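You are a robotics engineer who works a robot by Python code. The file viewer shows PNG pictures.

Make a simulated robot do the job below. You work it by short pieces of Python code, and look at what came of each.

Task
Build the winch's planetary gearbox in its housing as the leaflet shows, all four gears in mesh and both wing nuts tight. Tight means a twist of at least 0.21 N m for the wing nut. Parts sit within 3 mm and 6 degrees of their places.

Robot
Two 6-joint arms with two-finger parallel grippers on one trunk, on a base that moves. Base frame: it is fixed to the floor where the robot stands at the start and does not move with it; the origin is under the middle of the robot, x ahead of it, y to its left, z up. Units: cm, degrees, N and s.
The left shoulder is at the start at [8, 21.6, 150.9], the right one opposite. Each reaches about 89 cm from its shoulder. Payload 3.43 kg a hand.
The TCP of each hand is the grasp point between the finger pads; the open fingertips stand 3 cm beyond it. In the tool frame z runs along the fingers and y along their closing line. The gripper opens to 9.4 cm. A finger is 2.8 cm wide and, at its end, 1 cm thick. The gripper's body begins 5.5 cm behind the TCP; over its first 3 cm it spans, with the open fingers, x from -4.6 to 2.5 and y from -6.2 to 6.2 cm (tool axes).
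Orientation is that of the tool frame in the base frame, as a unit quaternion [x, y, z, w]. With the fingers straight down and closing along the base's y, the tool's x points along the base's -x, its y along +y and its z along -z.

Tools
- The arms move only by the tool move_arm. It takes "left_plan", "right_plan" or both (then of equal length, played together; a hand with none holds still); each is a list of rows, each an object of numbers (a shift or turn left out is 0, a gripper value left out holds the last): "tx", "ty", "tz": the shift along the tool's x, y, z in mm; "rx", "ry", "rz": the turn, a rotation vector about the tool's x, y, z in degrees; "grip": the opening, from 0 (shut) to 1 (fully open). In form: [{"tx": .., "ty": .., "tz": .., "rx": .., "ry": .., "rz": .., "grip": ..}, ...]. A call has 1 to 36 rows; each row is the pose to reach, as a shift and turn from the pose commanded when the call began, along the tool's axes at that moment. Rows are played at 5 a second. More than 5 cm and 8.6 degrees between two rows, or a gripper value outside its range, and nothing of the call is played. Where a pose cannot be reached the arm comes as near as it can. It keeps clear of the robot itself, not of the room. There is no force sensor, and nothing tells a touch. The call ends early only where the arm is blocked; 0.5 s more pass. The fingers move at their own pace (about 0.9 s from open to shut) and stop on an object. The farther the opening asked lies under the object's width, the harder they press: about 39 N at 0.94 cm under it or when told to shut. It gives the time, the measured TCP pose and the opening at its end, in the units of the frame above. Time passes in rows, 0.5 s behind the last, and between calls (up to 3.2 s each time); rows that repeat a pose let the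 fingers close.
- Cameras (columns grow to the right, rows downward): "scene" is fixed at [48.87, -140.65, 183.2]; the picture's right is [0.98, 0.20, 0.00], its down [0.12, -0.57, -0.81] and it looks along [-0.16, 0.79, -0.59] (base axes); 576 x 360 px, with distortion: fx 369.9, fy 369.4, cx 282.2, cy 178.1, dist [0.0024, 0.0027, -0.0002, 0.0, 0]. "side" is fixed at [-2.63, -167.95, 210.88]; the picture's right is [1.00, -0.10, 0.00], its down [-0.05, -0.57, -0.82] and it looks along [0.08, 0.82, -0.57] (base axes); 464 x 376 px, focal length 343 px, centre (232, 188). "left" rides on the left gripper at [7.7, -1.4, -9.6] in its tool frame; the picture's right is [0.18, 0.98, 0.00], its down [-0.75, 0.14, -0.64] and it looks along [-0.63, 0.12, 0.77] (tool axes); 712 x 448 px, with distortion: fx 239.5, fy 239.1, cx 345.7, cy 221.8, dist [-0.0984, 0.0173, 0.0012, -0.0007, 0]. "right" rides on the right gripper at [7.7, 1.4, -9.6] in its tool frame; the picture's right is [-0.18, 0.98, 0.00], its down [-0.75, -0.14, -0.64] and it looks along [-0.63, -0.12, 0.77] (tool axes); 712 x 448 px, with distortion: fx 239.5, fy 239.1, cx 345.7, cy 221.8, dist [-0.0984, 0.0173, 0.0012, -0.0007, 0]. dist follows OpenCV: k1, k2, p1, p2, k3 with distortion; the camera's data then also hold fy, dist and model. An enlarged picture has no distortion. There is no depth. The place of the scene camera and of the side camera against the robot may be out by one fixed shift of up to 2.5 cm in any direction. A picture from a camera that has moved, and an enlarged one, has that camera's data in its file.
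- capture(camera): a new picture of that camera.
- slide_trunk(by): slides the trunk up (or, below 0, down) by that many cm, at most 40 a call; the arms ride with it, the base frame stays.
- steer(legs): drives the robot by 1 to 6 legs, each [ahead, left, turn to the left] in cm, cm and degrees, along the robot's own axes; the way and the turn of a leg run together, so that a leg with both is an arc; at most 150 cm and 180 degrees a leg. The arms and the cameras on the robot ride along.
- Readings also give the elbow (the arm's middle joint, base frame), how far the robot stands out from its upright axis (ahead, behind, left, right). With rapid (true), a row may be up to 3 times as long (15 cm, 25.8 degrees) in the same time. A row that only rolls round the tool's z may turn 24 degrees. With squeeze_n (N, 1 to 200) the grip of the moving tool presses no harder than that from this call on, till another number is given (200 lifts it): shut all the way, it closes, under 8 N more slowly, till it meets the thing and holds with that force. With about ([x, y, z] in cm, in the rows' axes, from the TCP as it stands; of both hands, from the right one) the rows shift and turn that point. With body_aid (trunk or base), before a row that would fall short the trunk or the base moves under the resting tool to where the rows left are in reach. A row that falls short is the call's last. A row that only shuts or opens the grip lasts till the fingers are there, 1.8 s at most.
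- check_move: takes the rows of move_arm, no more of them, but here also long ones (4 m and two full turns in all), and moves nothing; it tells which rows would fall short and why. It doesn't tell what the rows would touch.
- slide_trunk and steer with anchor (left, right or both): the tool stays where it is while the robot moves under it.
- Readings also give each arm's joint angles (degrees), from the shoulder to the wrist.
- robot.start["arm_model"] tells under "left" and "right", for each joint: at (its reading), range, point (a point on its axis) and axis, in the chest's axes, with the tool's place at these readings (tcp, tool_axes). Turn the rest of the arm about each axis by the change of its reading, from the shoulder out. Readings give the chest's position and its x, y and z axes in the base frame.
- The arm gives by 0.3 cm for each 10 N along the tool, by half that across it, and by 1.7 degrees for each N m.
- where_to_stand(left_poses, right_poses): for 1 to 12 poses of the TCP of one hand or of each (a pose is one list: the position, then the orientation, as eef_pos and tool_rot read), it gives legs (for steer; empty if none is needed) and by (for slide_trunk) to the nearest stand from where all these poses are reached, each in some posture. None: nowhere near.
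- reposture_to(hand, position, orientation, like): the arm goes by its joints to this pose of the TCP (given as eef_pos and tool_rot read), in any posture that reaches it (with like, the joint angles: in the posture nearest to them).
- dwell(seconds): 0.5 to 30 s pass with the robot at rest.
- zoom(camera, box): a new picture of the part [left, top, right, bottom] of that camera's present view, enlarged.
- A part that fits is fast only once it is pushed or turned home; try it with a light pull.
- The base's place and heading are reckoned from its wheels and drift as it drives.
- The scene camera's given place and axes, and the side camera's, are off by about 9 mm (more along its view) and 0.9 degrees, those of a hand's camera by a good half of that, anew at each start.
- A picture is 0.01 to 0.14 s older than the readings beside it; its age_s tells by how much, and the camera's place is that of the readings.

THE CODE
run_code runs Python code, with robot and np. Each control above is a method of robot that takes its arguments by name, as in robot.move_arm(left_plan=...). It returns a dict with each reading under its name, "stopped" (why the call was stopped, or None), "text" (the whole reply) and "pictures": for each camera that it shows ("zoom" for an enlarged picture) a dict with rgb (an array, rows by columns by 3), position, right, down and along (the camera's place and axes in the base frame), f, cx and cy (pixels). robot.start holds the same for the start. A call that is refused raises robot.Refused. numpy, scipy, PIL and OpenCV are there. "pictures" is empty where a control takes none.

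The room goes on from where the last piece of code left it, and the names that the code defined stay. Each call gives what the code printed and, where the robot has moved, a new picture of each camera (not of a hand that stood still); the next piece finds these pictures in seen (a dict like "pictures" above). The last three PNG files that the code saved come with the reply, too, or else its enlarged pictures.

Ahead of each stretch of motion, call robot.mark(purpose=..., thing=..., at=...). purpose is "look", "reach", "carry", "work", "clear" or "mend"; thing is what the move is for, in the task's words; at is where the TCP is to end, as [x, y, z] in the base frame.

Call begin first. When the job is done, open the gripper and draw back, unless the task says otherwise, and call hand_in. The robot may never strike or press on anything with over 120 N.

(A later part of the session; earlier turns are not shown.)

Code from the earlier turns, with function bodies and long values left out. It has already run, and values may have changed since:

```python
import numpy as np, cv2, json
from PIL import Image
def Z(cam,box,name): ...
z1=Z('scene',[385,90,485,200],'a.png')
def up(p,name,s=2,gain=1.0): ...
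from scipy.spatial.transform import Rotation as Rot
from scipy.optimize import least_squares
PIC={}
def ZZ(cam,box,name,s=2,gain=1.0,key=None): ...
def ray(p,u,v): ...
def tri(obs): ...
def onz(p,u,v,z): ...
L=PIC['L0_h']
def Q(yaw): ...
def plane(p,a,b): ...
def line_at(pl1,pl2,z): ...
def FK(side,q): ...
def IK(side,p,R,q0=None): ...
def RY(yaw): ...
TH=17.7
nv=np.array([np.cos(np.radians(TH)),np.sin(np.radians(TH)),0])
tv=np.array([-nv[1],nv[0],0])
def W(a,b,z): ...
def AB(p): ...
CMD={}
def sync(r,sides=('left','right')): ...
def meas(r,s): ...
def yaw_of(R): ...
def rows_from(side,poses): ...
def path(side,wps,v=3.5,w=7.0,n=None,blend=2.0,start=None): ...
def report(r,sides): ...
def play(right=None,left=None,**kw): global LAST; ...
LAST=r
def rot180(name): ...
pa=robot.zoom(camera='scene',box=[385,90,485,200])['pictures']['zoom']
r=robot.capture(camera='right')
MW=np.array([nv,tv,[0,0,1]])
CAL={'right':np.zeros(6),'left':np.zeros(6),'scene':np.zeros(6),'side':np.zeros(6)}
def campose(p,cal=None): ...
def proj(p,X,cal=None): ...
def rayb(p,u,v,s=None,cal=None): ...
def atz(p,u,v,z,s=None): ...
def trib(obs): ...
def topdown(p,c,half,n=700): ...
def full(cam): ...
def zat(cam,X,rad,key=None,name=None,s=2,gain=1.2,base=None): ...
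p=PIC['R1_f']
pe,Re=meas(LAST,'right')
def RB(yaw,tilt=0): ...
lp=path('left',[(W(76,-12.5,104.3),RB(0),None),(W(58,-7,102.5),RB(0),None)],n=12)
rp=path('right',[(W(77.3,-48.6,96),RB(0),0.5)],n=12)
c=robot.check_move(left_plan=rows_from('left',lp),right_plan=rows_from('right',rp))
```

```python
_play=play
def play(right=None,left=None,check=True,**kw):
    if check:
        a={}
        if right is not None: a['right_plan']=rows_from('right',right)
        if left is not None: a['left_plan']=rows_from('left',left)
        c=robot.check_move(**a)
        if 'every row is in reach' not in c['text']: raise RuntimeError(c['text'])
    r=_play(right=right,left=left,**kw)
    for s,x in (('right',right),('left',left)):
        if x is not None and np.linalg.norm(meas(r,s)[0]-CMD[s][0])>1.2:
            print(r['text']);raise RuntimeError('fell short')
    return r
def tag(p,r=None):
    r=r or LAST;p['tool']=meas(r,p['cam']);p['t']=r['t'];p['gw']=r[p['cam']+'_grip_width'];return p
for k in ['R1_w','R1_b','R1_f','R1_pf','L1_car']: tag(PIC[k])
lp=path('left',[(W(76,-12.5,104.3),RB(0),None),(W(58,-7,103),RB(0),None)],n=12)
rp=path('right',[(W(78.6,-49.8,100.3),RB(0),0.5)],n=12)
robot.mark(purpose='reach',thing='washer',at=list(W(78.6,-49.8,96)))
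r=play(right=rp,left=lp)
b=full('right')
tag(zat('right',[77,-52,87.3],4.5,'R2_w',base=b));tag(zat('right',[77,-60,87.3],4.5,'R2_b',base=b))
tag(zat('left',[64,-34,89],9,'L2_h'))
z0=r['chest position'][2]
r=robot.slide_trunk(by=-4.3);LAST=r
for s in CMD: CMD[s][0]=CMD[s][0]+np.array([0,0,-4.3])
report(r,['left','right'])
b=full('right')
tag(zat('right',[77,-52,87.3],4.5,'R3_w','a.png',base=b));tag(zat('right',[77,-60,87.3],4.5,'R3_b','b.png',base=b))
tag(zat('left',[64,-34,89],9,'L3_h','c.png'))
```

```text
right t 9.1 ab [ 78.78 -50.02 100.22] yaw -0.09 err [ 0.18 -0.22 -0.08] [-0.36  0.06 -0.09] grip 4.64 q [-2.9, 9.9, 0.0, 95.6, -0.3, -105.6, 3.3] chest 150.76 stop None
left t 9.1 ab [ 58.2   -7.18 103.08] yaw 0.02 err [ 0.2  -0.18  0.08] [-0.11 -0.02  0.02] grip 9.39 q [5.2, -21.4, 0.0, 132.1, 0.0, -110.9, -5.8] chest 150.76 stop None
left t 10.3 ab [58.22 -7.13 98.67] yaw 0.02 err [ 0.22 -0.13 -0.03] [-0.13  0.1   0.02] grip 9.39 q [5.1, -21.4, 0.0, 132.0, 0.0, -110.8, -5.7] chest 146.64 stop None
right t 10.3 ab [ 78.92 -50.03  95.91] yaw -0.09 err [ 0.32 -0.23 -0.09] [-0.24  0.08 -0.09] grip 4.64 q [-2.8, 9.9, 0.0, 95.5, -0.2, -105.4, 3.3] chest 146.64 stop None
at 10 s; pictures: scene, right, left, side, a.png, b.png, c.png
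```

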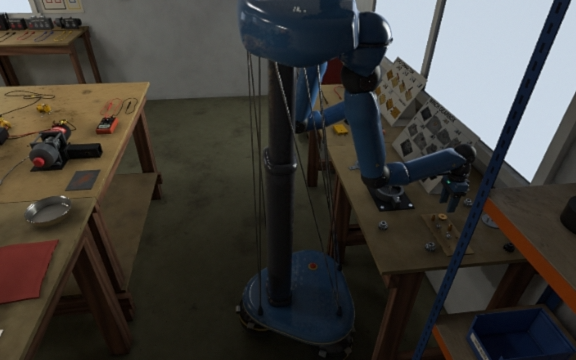

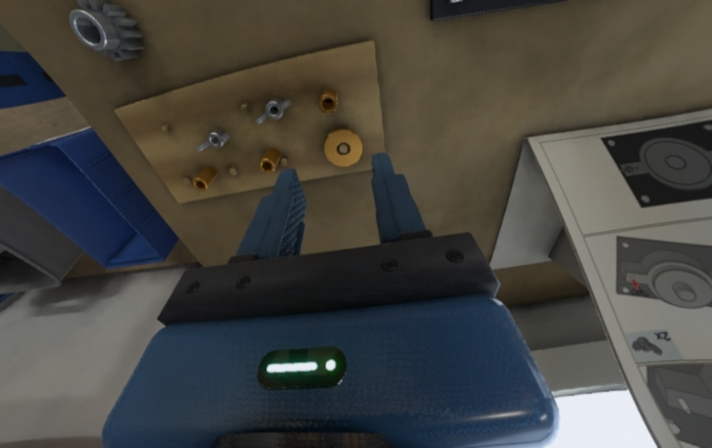

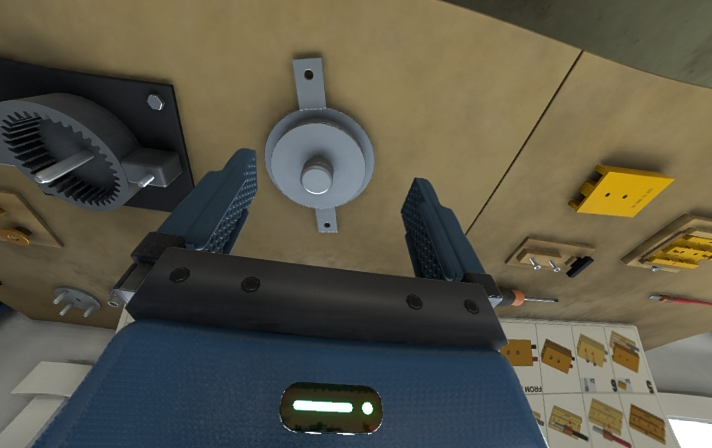

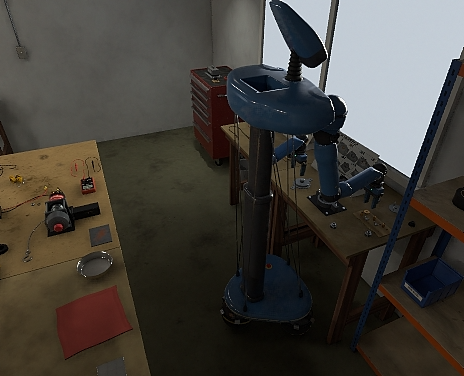

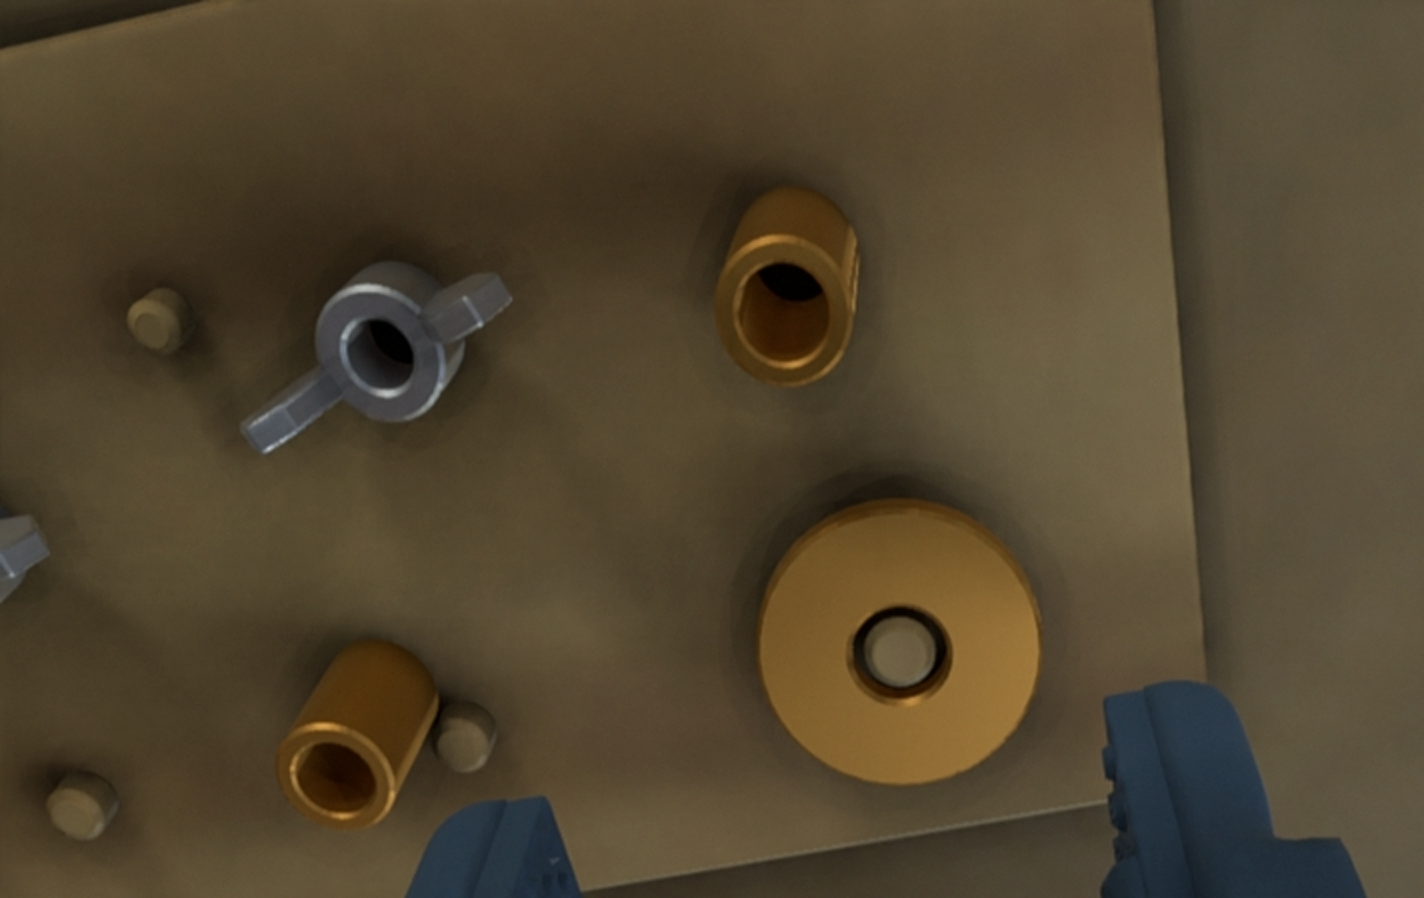

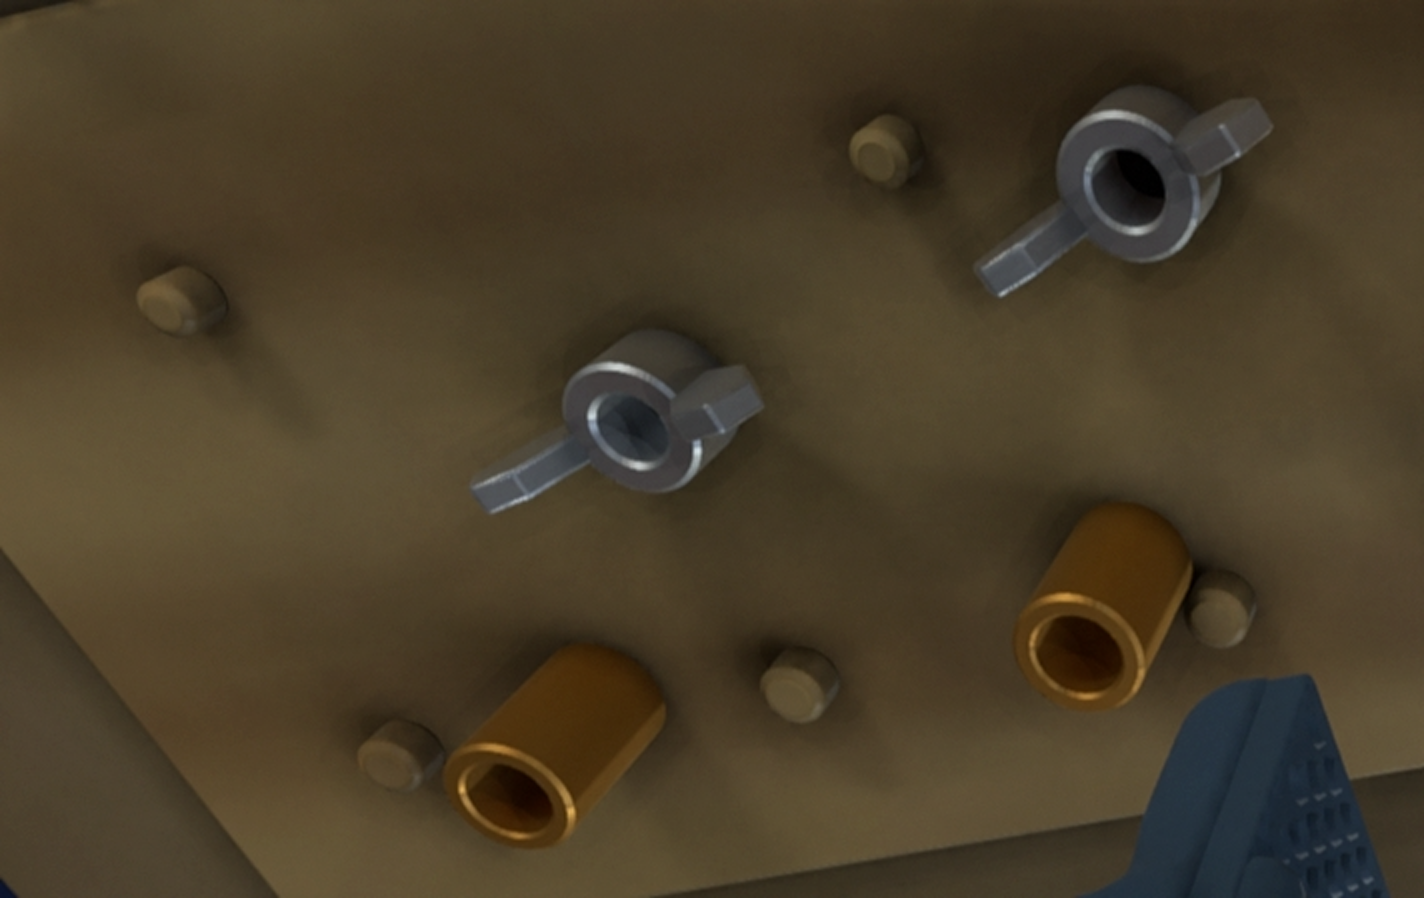

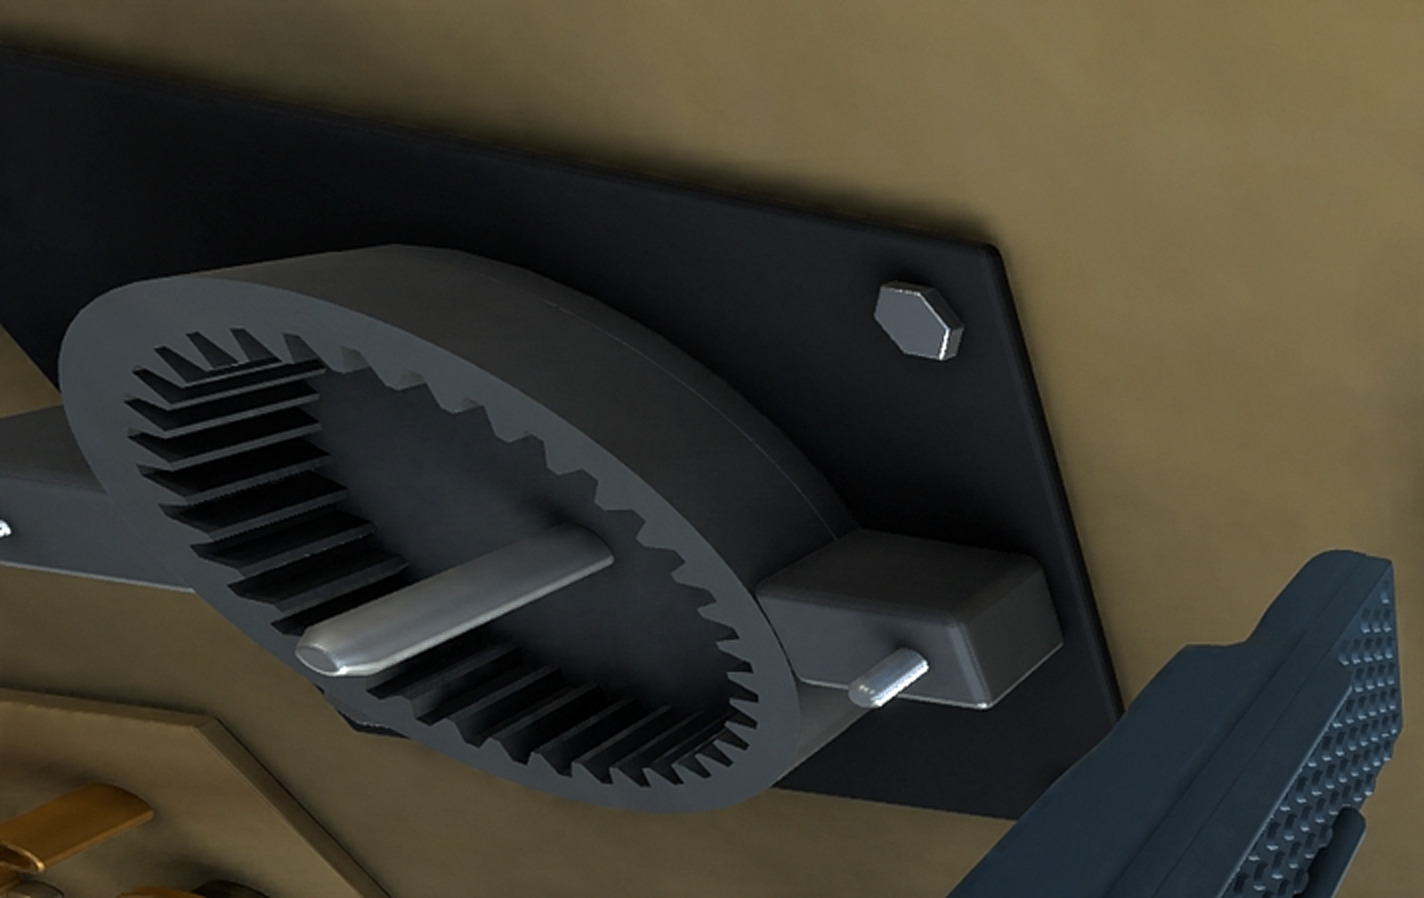

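```python
up(PIC['R2_w'],'a.png',2,1.2);up(PIC['R2_b'],'b.png',2,1.2)
tag(ZZ('right',[270,140,420,235],'c.png',2,1.6,'R3_f'))
```

```text
at 10 s; pictures: a.png, b.png, c.png
```

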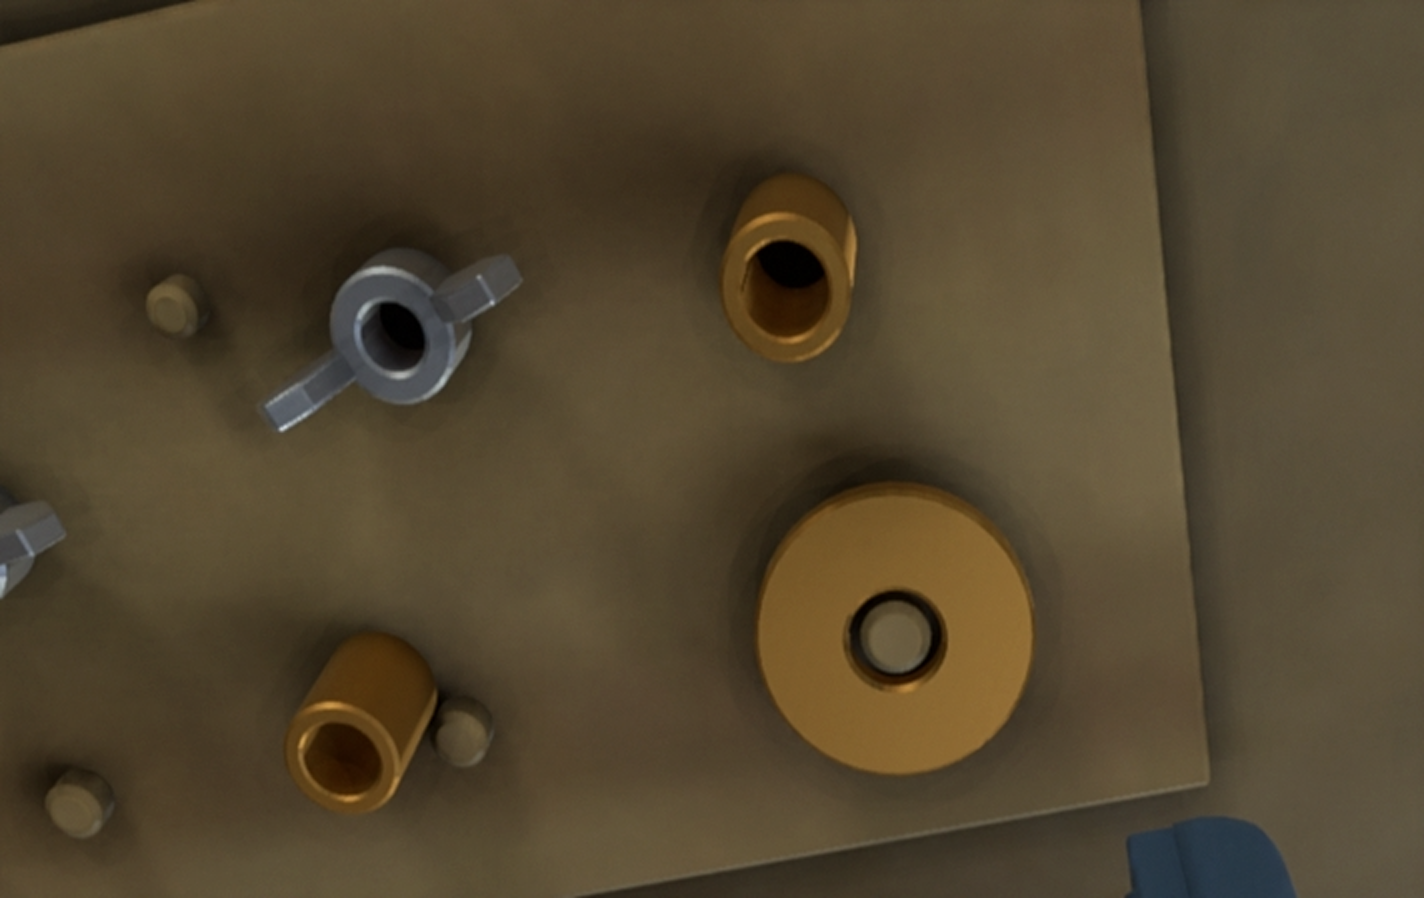

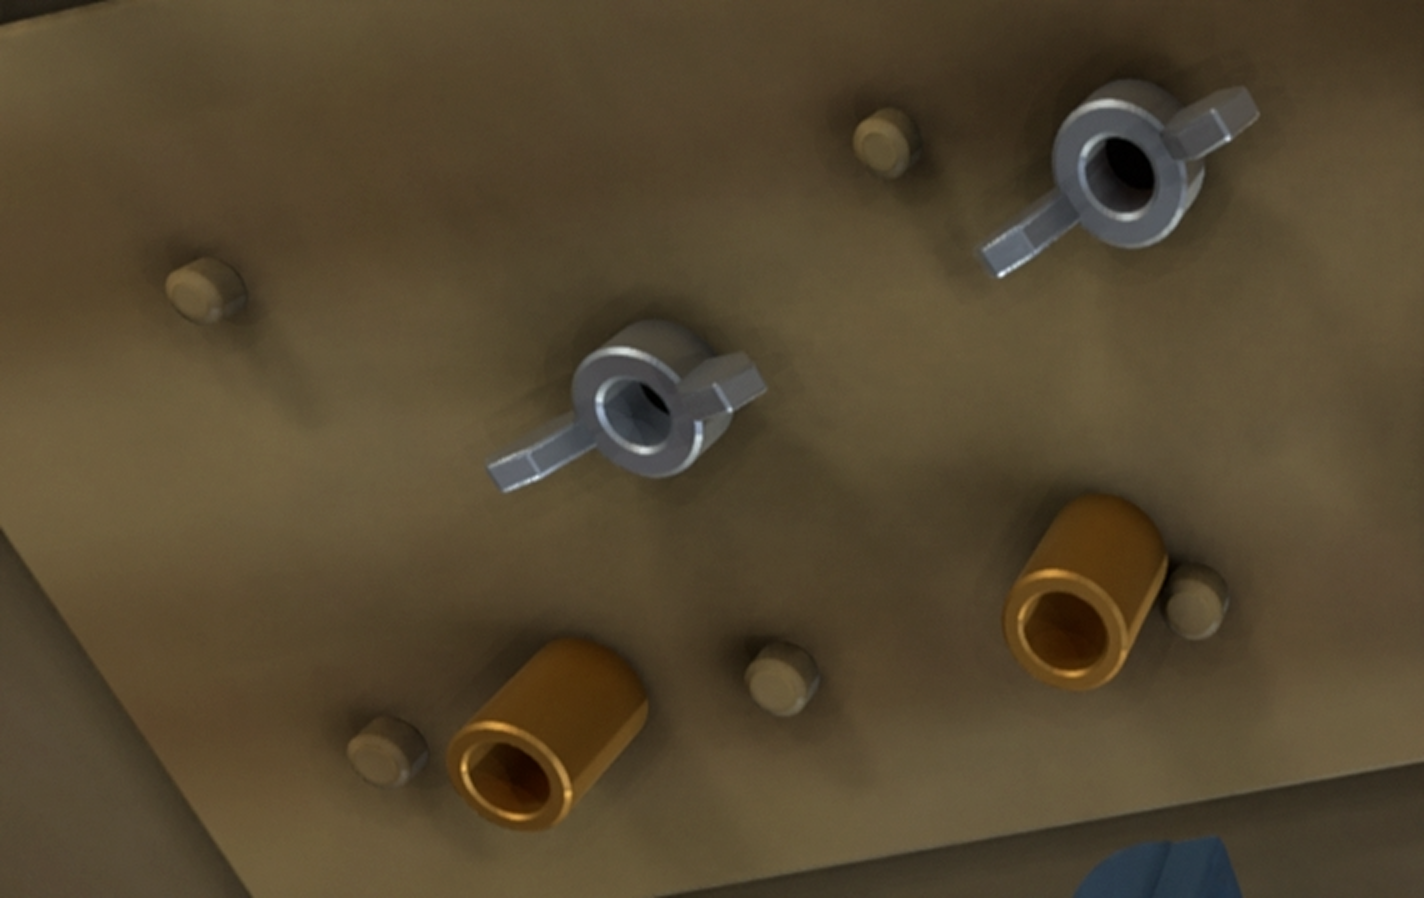

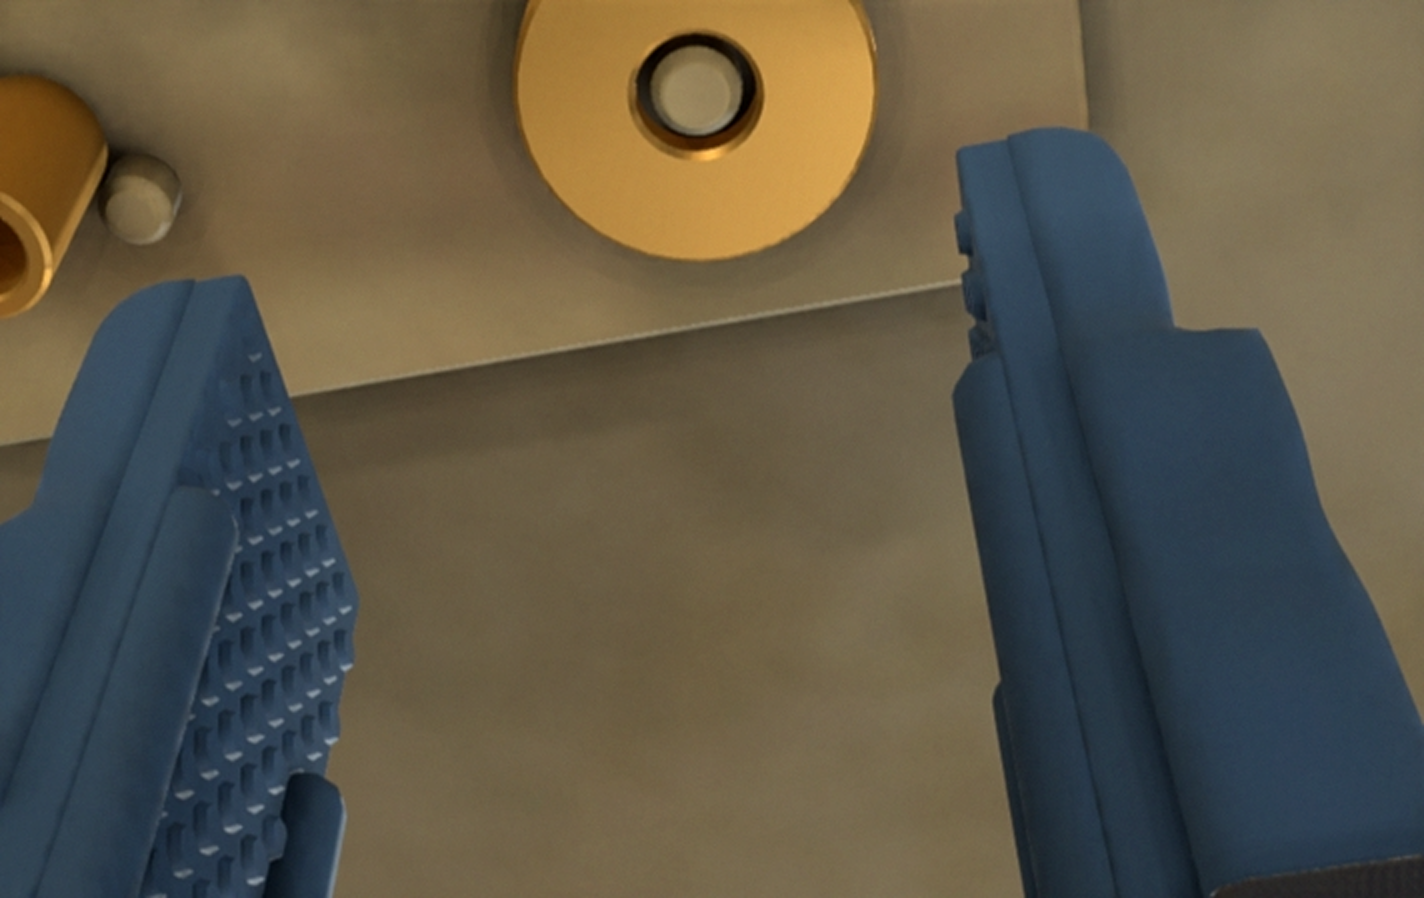

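```python
def mount_samples(cam):
    out={}
    for k,p in PIC.items():
        if p.get('cam')==cam and 'tool' in p:
            pe,Re=p['tool'];Rc=np.array([p['right'],p['down'],p['along']]).T
            out[p['t']]=(Re.T@(np.array(p['position'])-pe),Re.T@Rc)
    return out
for cam in ('right','left'):
    ms=mount_samples(cam);pe,Re=meas(robot.start,cam);p=robot.start['pictures'][cam]
    ms[0]=(Re.T@(p['position']-pe),Re.T@np.array([p['right'],p['down'],p['along']]).T)
    for t,(a,b) in ms.items(): print(cam,t,a,Rot.from_matrix(b).as_euler('ZXZ',degrees=True))
az=np.radians(10.55)
def nomR(sg):
    c,s=np.cos(az),np.sin(az)*sg;t=np.radians(40)
    return np.array([[-s,c,0],[-c*np.cos(t),-s*np.cos(t),-np.sin(t)],[-c*np.sin(t),-s*np.sin(t),np.cos(t)]]).T
MOUNT={'right':(np.array([7.69,1.42,-9.62]),nomR(1)),'left':(np.array([7.69,-1.42,-9.62]),nomR(-1))}
print(Rot.from_matrix(nomR(1)).as_euler('ZXZ',degrees=True))
```

```text
right 6.4 [ 7.741  1.374 -9.696] [ -79.319   39.929 -179.931]
right 9.1 [ 7.677  1.397 -9.646] [ -79.437   39.964 -179.949]
right 10.3 [ 7.68   1.397 -9.715] [-79.429  40.011 179.994]
right 0 [ 7.677  1.356 -9.643] [ -79.382   39.945 -179.754]
left 6.4 [ 7.552 -1.332 -9.744] [-100.649   40.032 -179.947]
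left 9.1 [ 7.485 -1.355 -9.655] [-100.476   39.825  179.968]
left 10.3 [ 7.636 -1.405 -9.78 ] [-100.508   39.868 -179.994]
left 0 [ 7.65 -1.44 -9.48] [-100.471   39.952  179.968]
[-79.45  40.   180.  ]
at 10 s; pictures: none, as the robot has not moved
```

```python
az=np.radians(10.55)
MOUNT={'right':(np.array([7.67,1.40,-9.65]),nomR(1)),'left':(np.array([7.65,-1.40,-9.65]),nomR(-1))}
OBS=[];FOB=[]
def ob(key,**pts):
    p=PIC[key];s=p['s']
    for n,(u,v) in pts.items(): OBS.append((key,n,np.array([(u+.5)/s-.5,(v+.5)/s-.5]),1.0))
def fob(key,pts):
    p=PIC[key];s=p['s']
    for (sx,sy),(u,v) in pts.items(): FOB.append((key,sx,sy,np.array([(u+.5)/s-.5,(v+.5)/s-.5])))
ob('R1_w',washer=(829,683),bush1=(950,362),bush2=(379,777),nut1=(520,414),bc=(955,822))
ob('R1_b',bush2=(1112,638),bush3=(470,793),nut1=(1301,155),nut2=(689,410))
ob('R2_w',washer=(895,639),bush1=(787,290),bush2=(342,758),nut1=(390,337),bc=(1209,782))
ob('R2_b',bush2=(1066,631),bush3=(510,777),nut1=(1118,175),nut2=(635,414))
ob('R3_w',washer=(899,656),bush1=(783,313),bush2=(336,776),nut1=(377,356))
ob('R3_b',bush2=(1079,653),bush3=(509,796),nut1=(1127,189),nut2=(629,429))
fob('R1_f',{(1,1):(963,239),(-1,1):(964,392),(1,-1):(383,338),(-1,-1):(442,470)})
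fob('R3_f',{(1,1):(957,150),(1,-1):(245,275),(-1,-1):(358,597)})
def toolcam(cam,cal=None):
    c=CAL[cam] if cal is None else cal;o,Rc=MOUNT[cam]
    return o+Rc@c[:3],Rc@Rot.from_rotvec(np.radians(c[3:])).as_matrix()
def projT(p,X,cal=None):
    o,Rc=toolcam(p['cam'],cal);Y=(np.asarray(X,float)-o)@Rc
    return np.stack([p['f']*Y[...,0]/Y[...,2]+p['cx'],p['f']*Y[...,1]/Y[...,2]+p['cy']],-1)
PT={};FG={'xh':1.35,'d':0.0,'z':3.0};POSEC={}
def BA(sp=0.04,sr=0.04,verbose=True,cams=('right','left')):
    names=sorted({o[1] for o in OBS});names=[n for n in names if len({PIC[o[0]]['t'] if PIC[o[0]]['cam']=='right' else -PIC[o[0]]['t'] for o in OBS if o[1]==n})>1]
    ob_=[o for o in OBS if o[1] in names]
    for n in names:
        if n not in PT: PT[n]=trib([(PIC[k],uv[0],uv[1],1) for k,m,uv,_ in ob_ if m==n])[0]
    ts=sorted({(PIC[o[0]]['cam'],PIC[o[0]]['t']) for o in ob_})
    x0=np.r_[CAL['right'],CAL['left'],FG['xh'],FG['d'],FG['z'],np.concatenate([PT[n] for n in names]),np.concatenate([POSEC.get(t,np.zeros(6)) for t in ts])]
    ni={n:15+3*i for i,n in enumerate(names)};ti={t:15+3*len(names)+6*i for i,t in enumerate(ts)}
    keys=sorted({o[0] for o in ob_});grp={k:[o for o in ob_ if o[0]==k] for k in keys}
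    def f(x,det=False):
        cal={'right':x[:6],'left':x[6:12]};res=[];lab=[]
        for k in keys:
            p=PIC[k];i=ti[(p['cam'],p['t'])];q=dict(p);q['dp']=x[i:i+3];q['dr']=x[i+3:i+6]
            X=np.array([x[ni[o[1]]:ni[o[1]]+3] for o in grp[k]])
            e=(proj(q,X,cal[p['cam']])-np.array([o[2] for o in grp[k]]))/np.array([o[3] for o in grp[k]])[:,None]
            res.append(e.ravel());lab+=[(k,o[1],ee) for o,ee in zip(grp[k],e)]
        for k,sx,sy,uv in FOB:
            p=PIC[k];e=(projT(p,[sx*x[12],sy*(p['gw']/2+x[13]),x[14]],cal[p['cam']])-uv)/1.5;res.append(e);lab.append((k,(sx,sy),e))
        for c in cal.values(): res.append(c/np.array([.4,.4,.6,.5,.5,.5]))
        res.append([(x[12]-1.38)/.05,x[13]/.1,(x[14]-3)/.04])
        for t in ts: res.append(x[ti[t]:ti[t]+6]/np.array([sp]*3+[sr]*3))
        return lab if det else np.concatenate(res)
    s=least_squares(f,x0,loss='soft_l1',f_scale=2.0);x=s.x
    CAL['right']=x[:6].copy();CAL['left']=x[6:12].copy();FG.update(xh=x[12],d=x[13],z=x[14])
    for n in names: PT[n]=x[ni[n]:ni[n]+3].copy()
    for t in ts: POSEC[t]=x[ti[t]:ti[t]+6].copy()
    for p in PIC.values():
        t=(p.get('cam'),p.get('t'))
        if t in POSEC: p['dp']=POSEC[t][:3];p['dr']=POSEC[t][3:]
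    sd=np.sqrt(np.diag(np.linalg.inv(s.jac.T@s.jac)))
    if verbose:
        print('cost',round(s.cost,1),'n',len(s.fun)-len(x));print('calR',CAL['right'],sd[:6]);print('calL',CAL['left'],sd[6:12]);print({k:round(v,3) for k,v in FG.items()})
        for n in names: print(n,PT[n],sd[ni[n]:ni[n]+3])
        for t in ts: print(t,POSEC[t])
        print([(k,n,e.round(1)) for k,n,e in f(x,True) if np.abs(e).max()>1.8])
BA()
print(toolcam('right')[0])
```

```text
cost 9.6 n 45
calR [ 0.47   0.361 -0.719 -0.564  0.453  0.225] [0.079 0.131 0.171 0.458 0.272 0.164]
calL [ 0. -0.  0.  0. -0.  0.] [0.4 0.4 0.6 0.5 0.5 0.5]
{'xh': np.float64(1.36), 'd': np.float64(0.07), 'z': np.float64(3.004)}
bc [ 81.915 -46.218  86.556] [0.131 0.064 0.208]
bush1 [ 75.122 -50.006  88.833] [0.108 0.049 0.189]
bush2 [ 78.781 -55.959  88.861] [0.11  0.057 0.168]
bush3 [ 79.215 -62.505  88.885] [0.115 0.062 0.17 ]
nut1 [ 75.034 -54.274  87.573] [0.113 0.057 0.176]
nut2 [ 76.222 -59.945  87.596] [0.117 0.063 0.171]
washer [ 78.959 -49.663  87.916] [0.117 0.053 0.188]
('right', 6.4) [ 0.033  0.001  0.017  0.002 -0.013 -0.001]
('right', 9.1) [ 0.009 -0.007 -0.005  0.001 -0.006 -0.006]
('right', 10.3) [-0.045  0.006 -0.012  0.002  0.015 -0.002]
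[('R1_f', (-1, 1), array([ 0.3, -2. ]))]
[  7.766   1.896 -10.433]
at 10 s; pictures: none, as the robot has not moved
```

```python
def circ(c,r,n=120):
    t=np.linspace(0,2*np.pi,n);return np.array(c)+r*np.stack([np.cos(t),np.sin(t),0*t],-1)
def draw(p,curves,name,s=2,gain=1.3,tool=False,crop=None):
    im=np.clip(p['rgb'].astype(np.float32)*gain,0,255).astype(np.uint8);im=cv2.resize(im,None,fx=s,fy=s,interpolation=cv2.INTER_CUBIC)
    cols=[(0,255,0),(255,0,0),(0,200,255),(255,0,255),(255,255,0)]
    for i,c in enumerate(curves):
        uv=((projT(p,c) if tool else proj(p,c))+.5)*s-.5
        cv2.polylines(im,[np.round(uv*16).astype(np.int32)],False,cols[i%5],1,cv2.LINE_AA,4)
    if crop: im=im[crop[1]:crop[3],crop[0]:crop[2]]
    if name: Image.fromarray(im).save(name)
    return im
p=PIC['R3_w'];c=PT['washer']
for u,v in [(759,650),(1041,645),(900,785),(846,655),(951,655),(856,655),(944,650)]: print(np.linalg.norm(atz(p,u,v,c[2])-c))
c1=PT['bush1']
for u,v in [(716,310),(851,315),(738,310),(828,315)]: print('bush',np.linalg.norm(atz(p,u,v,c1[2])-c1))
dz=np.array([0,0,1.])
draw(PIC['R1_w'],[circ(c,1.5),circ(c-.3*dz,1.5),circ(c1,.65),circ(c1-2.3*dz,.65)],'a.png')
pl=tag(zat('left',c,3,'L3_w'))
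pp=zat('side',c+np.array([-2,-1,1]),5,None,'b.png')
up(pl,'c.png',2,1.5)
```

```text
1.5487149852800943
1.5795066350313554
1.5843963351814345
0.5852461773511188
0.5808892033492595
0.47421412937040774
0.5056134624669786
bush 0.6320064232019272
bush 0.6232247602364959
bush 0.42775944165189755
bush 0.40900427285215973
at 10 s; pictures: a.png, b.png, c.png
```

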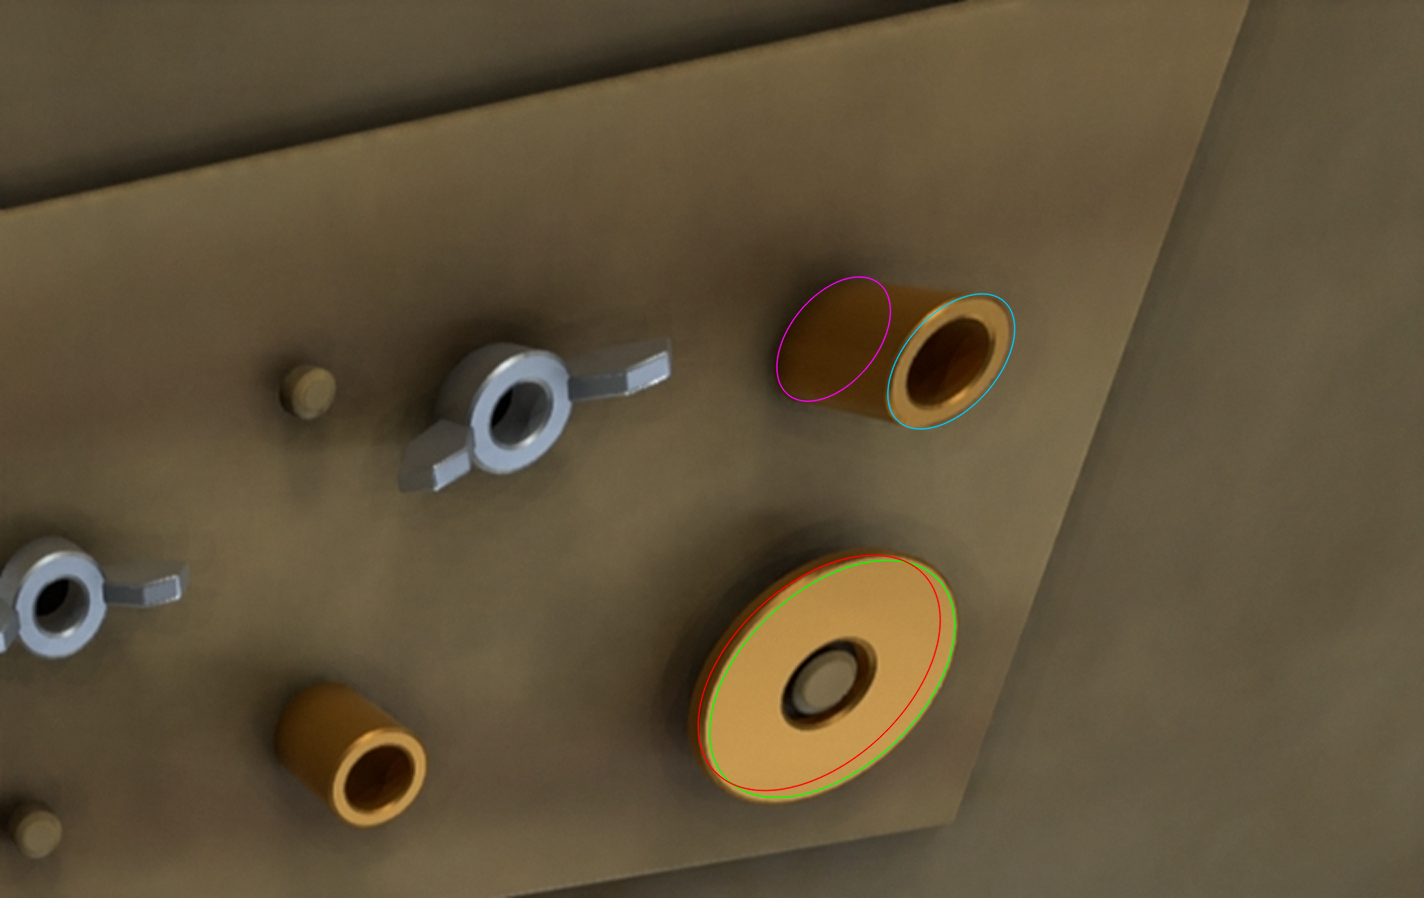

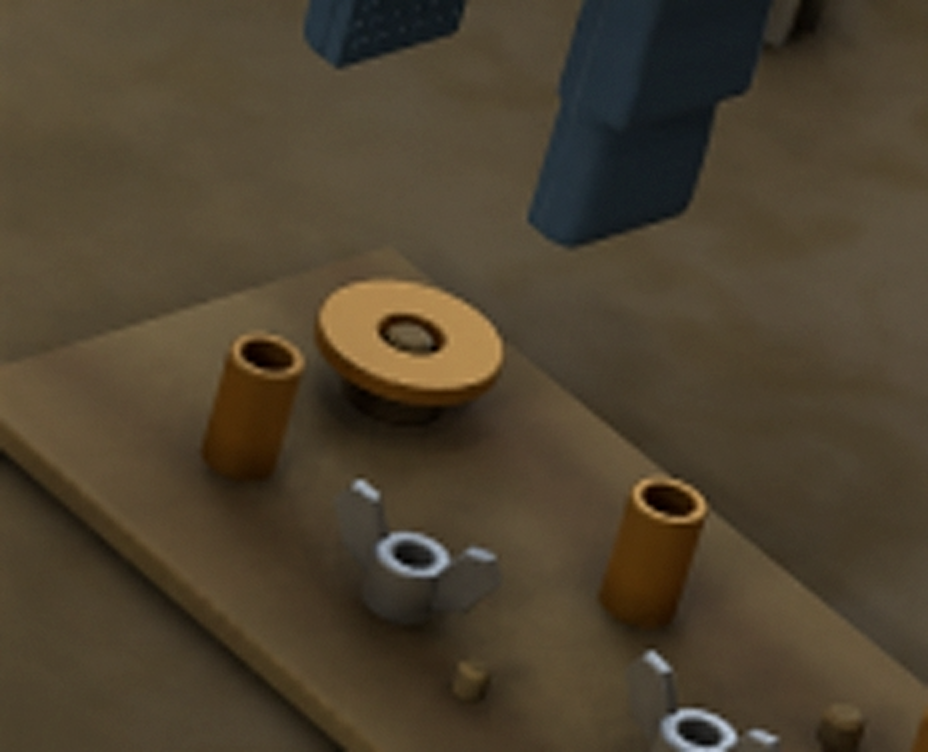

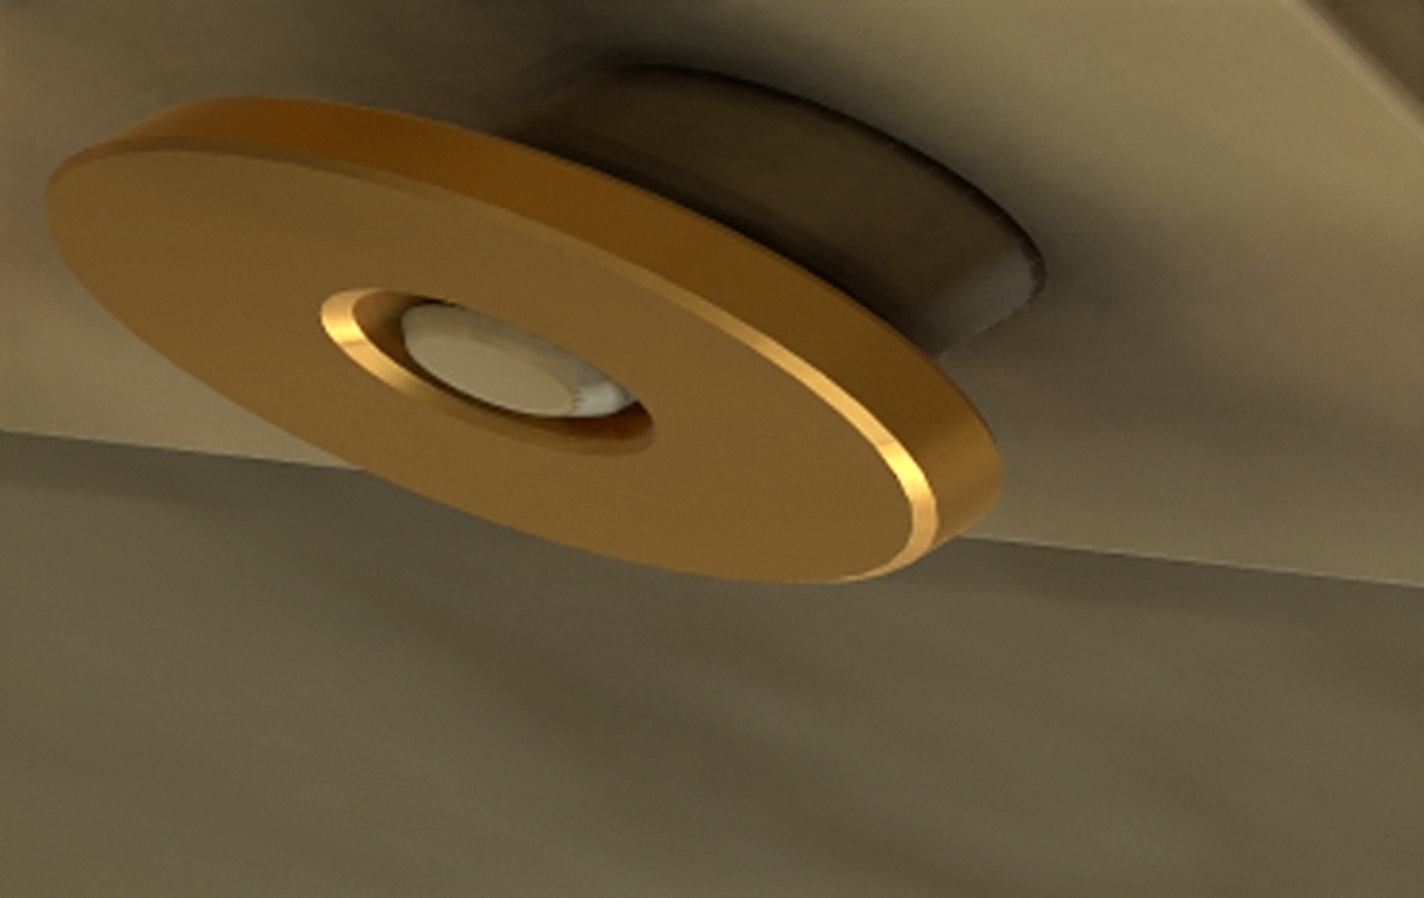

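```python
def adjust(s,dab,drot=(0,0,0)):
    CMD[s][0]=CMD[s][0]+W(*dab);CMD[s][1]=Rot.from_rotvec(np.radians(drot)).as_matrix()@CMD[s][1]
adjust('right',(0.24,-0.22,-0.08),(-0.3,0.07,-0.09));adjust('left',(0.2,-0.16,0.02),(-0.12,0.04,0.02))
def go(wps,side='right',**kw):
    pk={k:kw.pop(k) for k in ('v','w','n','blend') if k in kw}
    pl=path(side,[(W(*x[0]),RB(*np.atleast_1d(x[1])),x[2] if len(x)>2 else None) for x in wps],**pk)
    return play(**{side:pl},**kw)
def grip(g,side='right',**kw):
    return play(**{side:[(CMD[side][0].copy(),CMD[side][1].copy(),g)]},check=False,**kw)
def toT(X,p):
    # bench point -> tool frame, through the picture's camera pose
    o,Rc=campose(p);oT,RT=toolcam(p['cam']);return oT+RT@Rc.T@(np.asarray(X)-o)
def toolpose(p):
    o,Rc=campose(p);oT,RT=toolcam(p['cam']);R=Rc@RT.T;return o-R@oT,R
def atzT(p,u,v,z):
    s=p['s'];u=(u+.5)/s-.5;v=(v+.5)/s-.5;o,Rc=toolcam(p['cam']);d=Rc@np.array([(u-p['cx'])/p['f'],(v-p['cy'])/p['f'],1]);return o+d*(z-o[2])/d[2]
c=PT['washer']
r=go([((c[0],c[1],90.35),0)],v=2)
b=full('right')
p=tag(zat('right',c,2.6,'R4_w',base=b));draw(p,[circ(c,1.56),circ(c,.58)],'a.png')
tag(zat('right',[77,-56.5,88],4.2,'R4_b','b.png',base=b))
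print(toT(c,p),toolpose(p)[0])
zat('side',c+np.array([-2,-1,1.5]),4,None,'c.png');
```

```text
right t 11.6 ab [ 79.02 -49.71  90.36] yaw -0.09 err [ 0.06 -0.04  0.01] [ 0.19  0.26 -0.09] grip 4.64 q [-3.0, 9.5, 0.0, 85.9, 0.3, -95.6, 3.6] chest 146.64 stop None
[0.017 0.151 2.463] [ 78.986 -49.831  90.378]
at 12 s; pictures: scene, right, side, a.png, b.png, c.png
```

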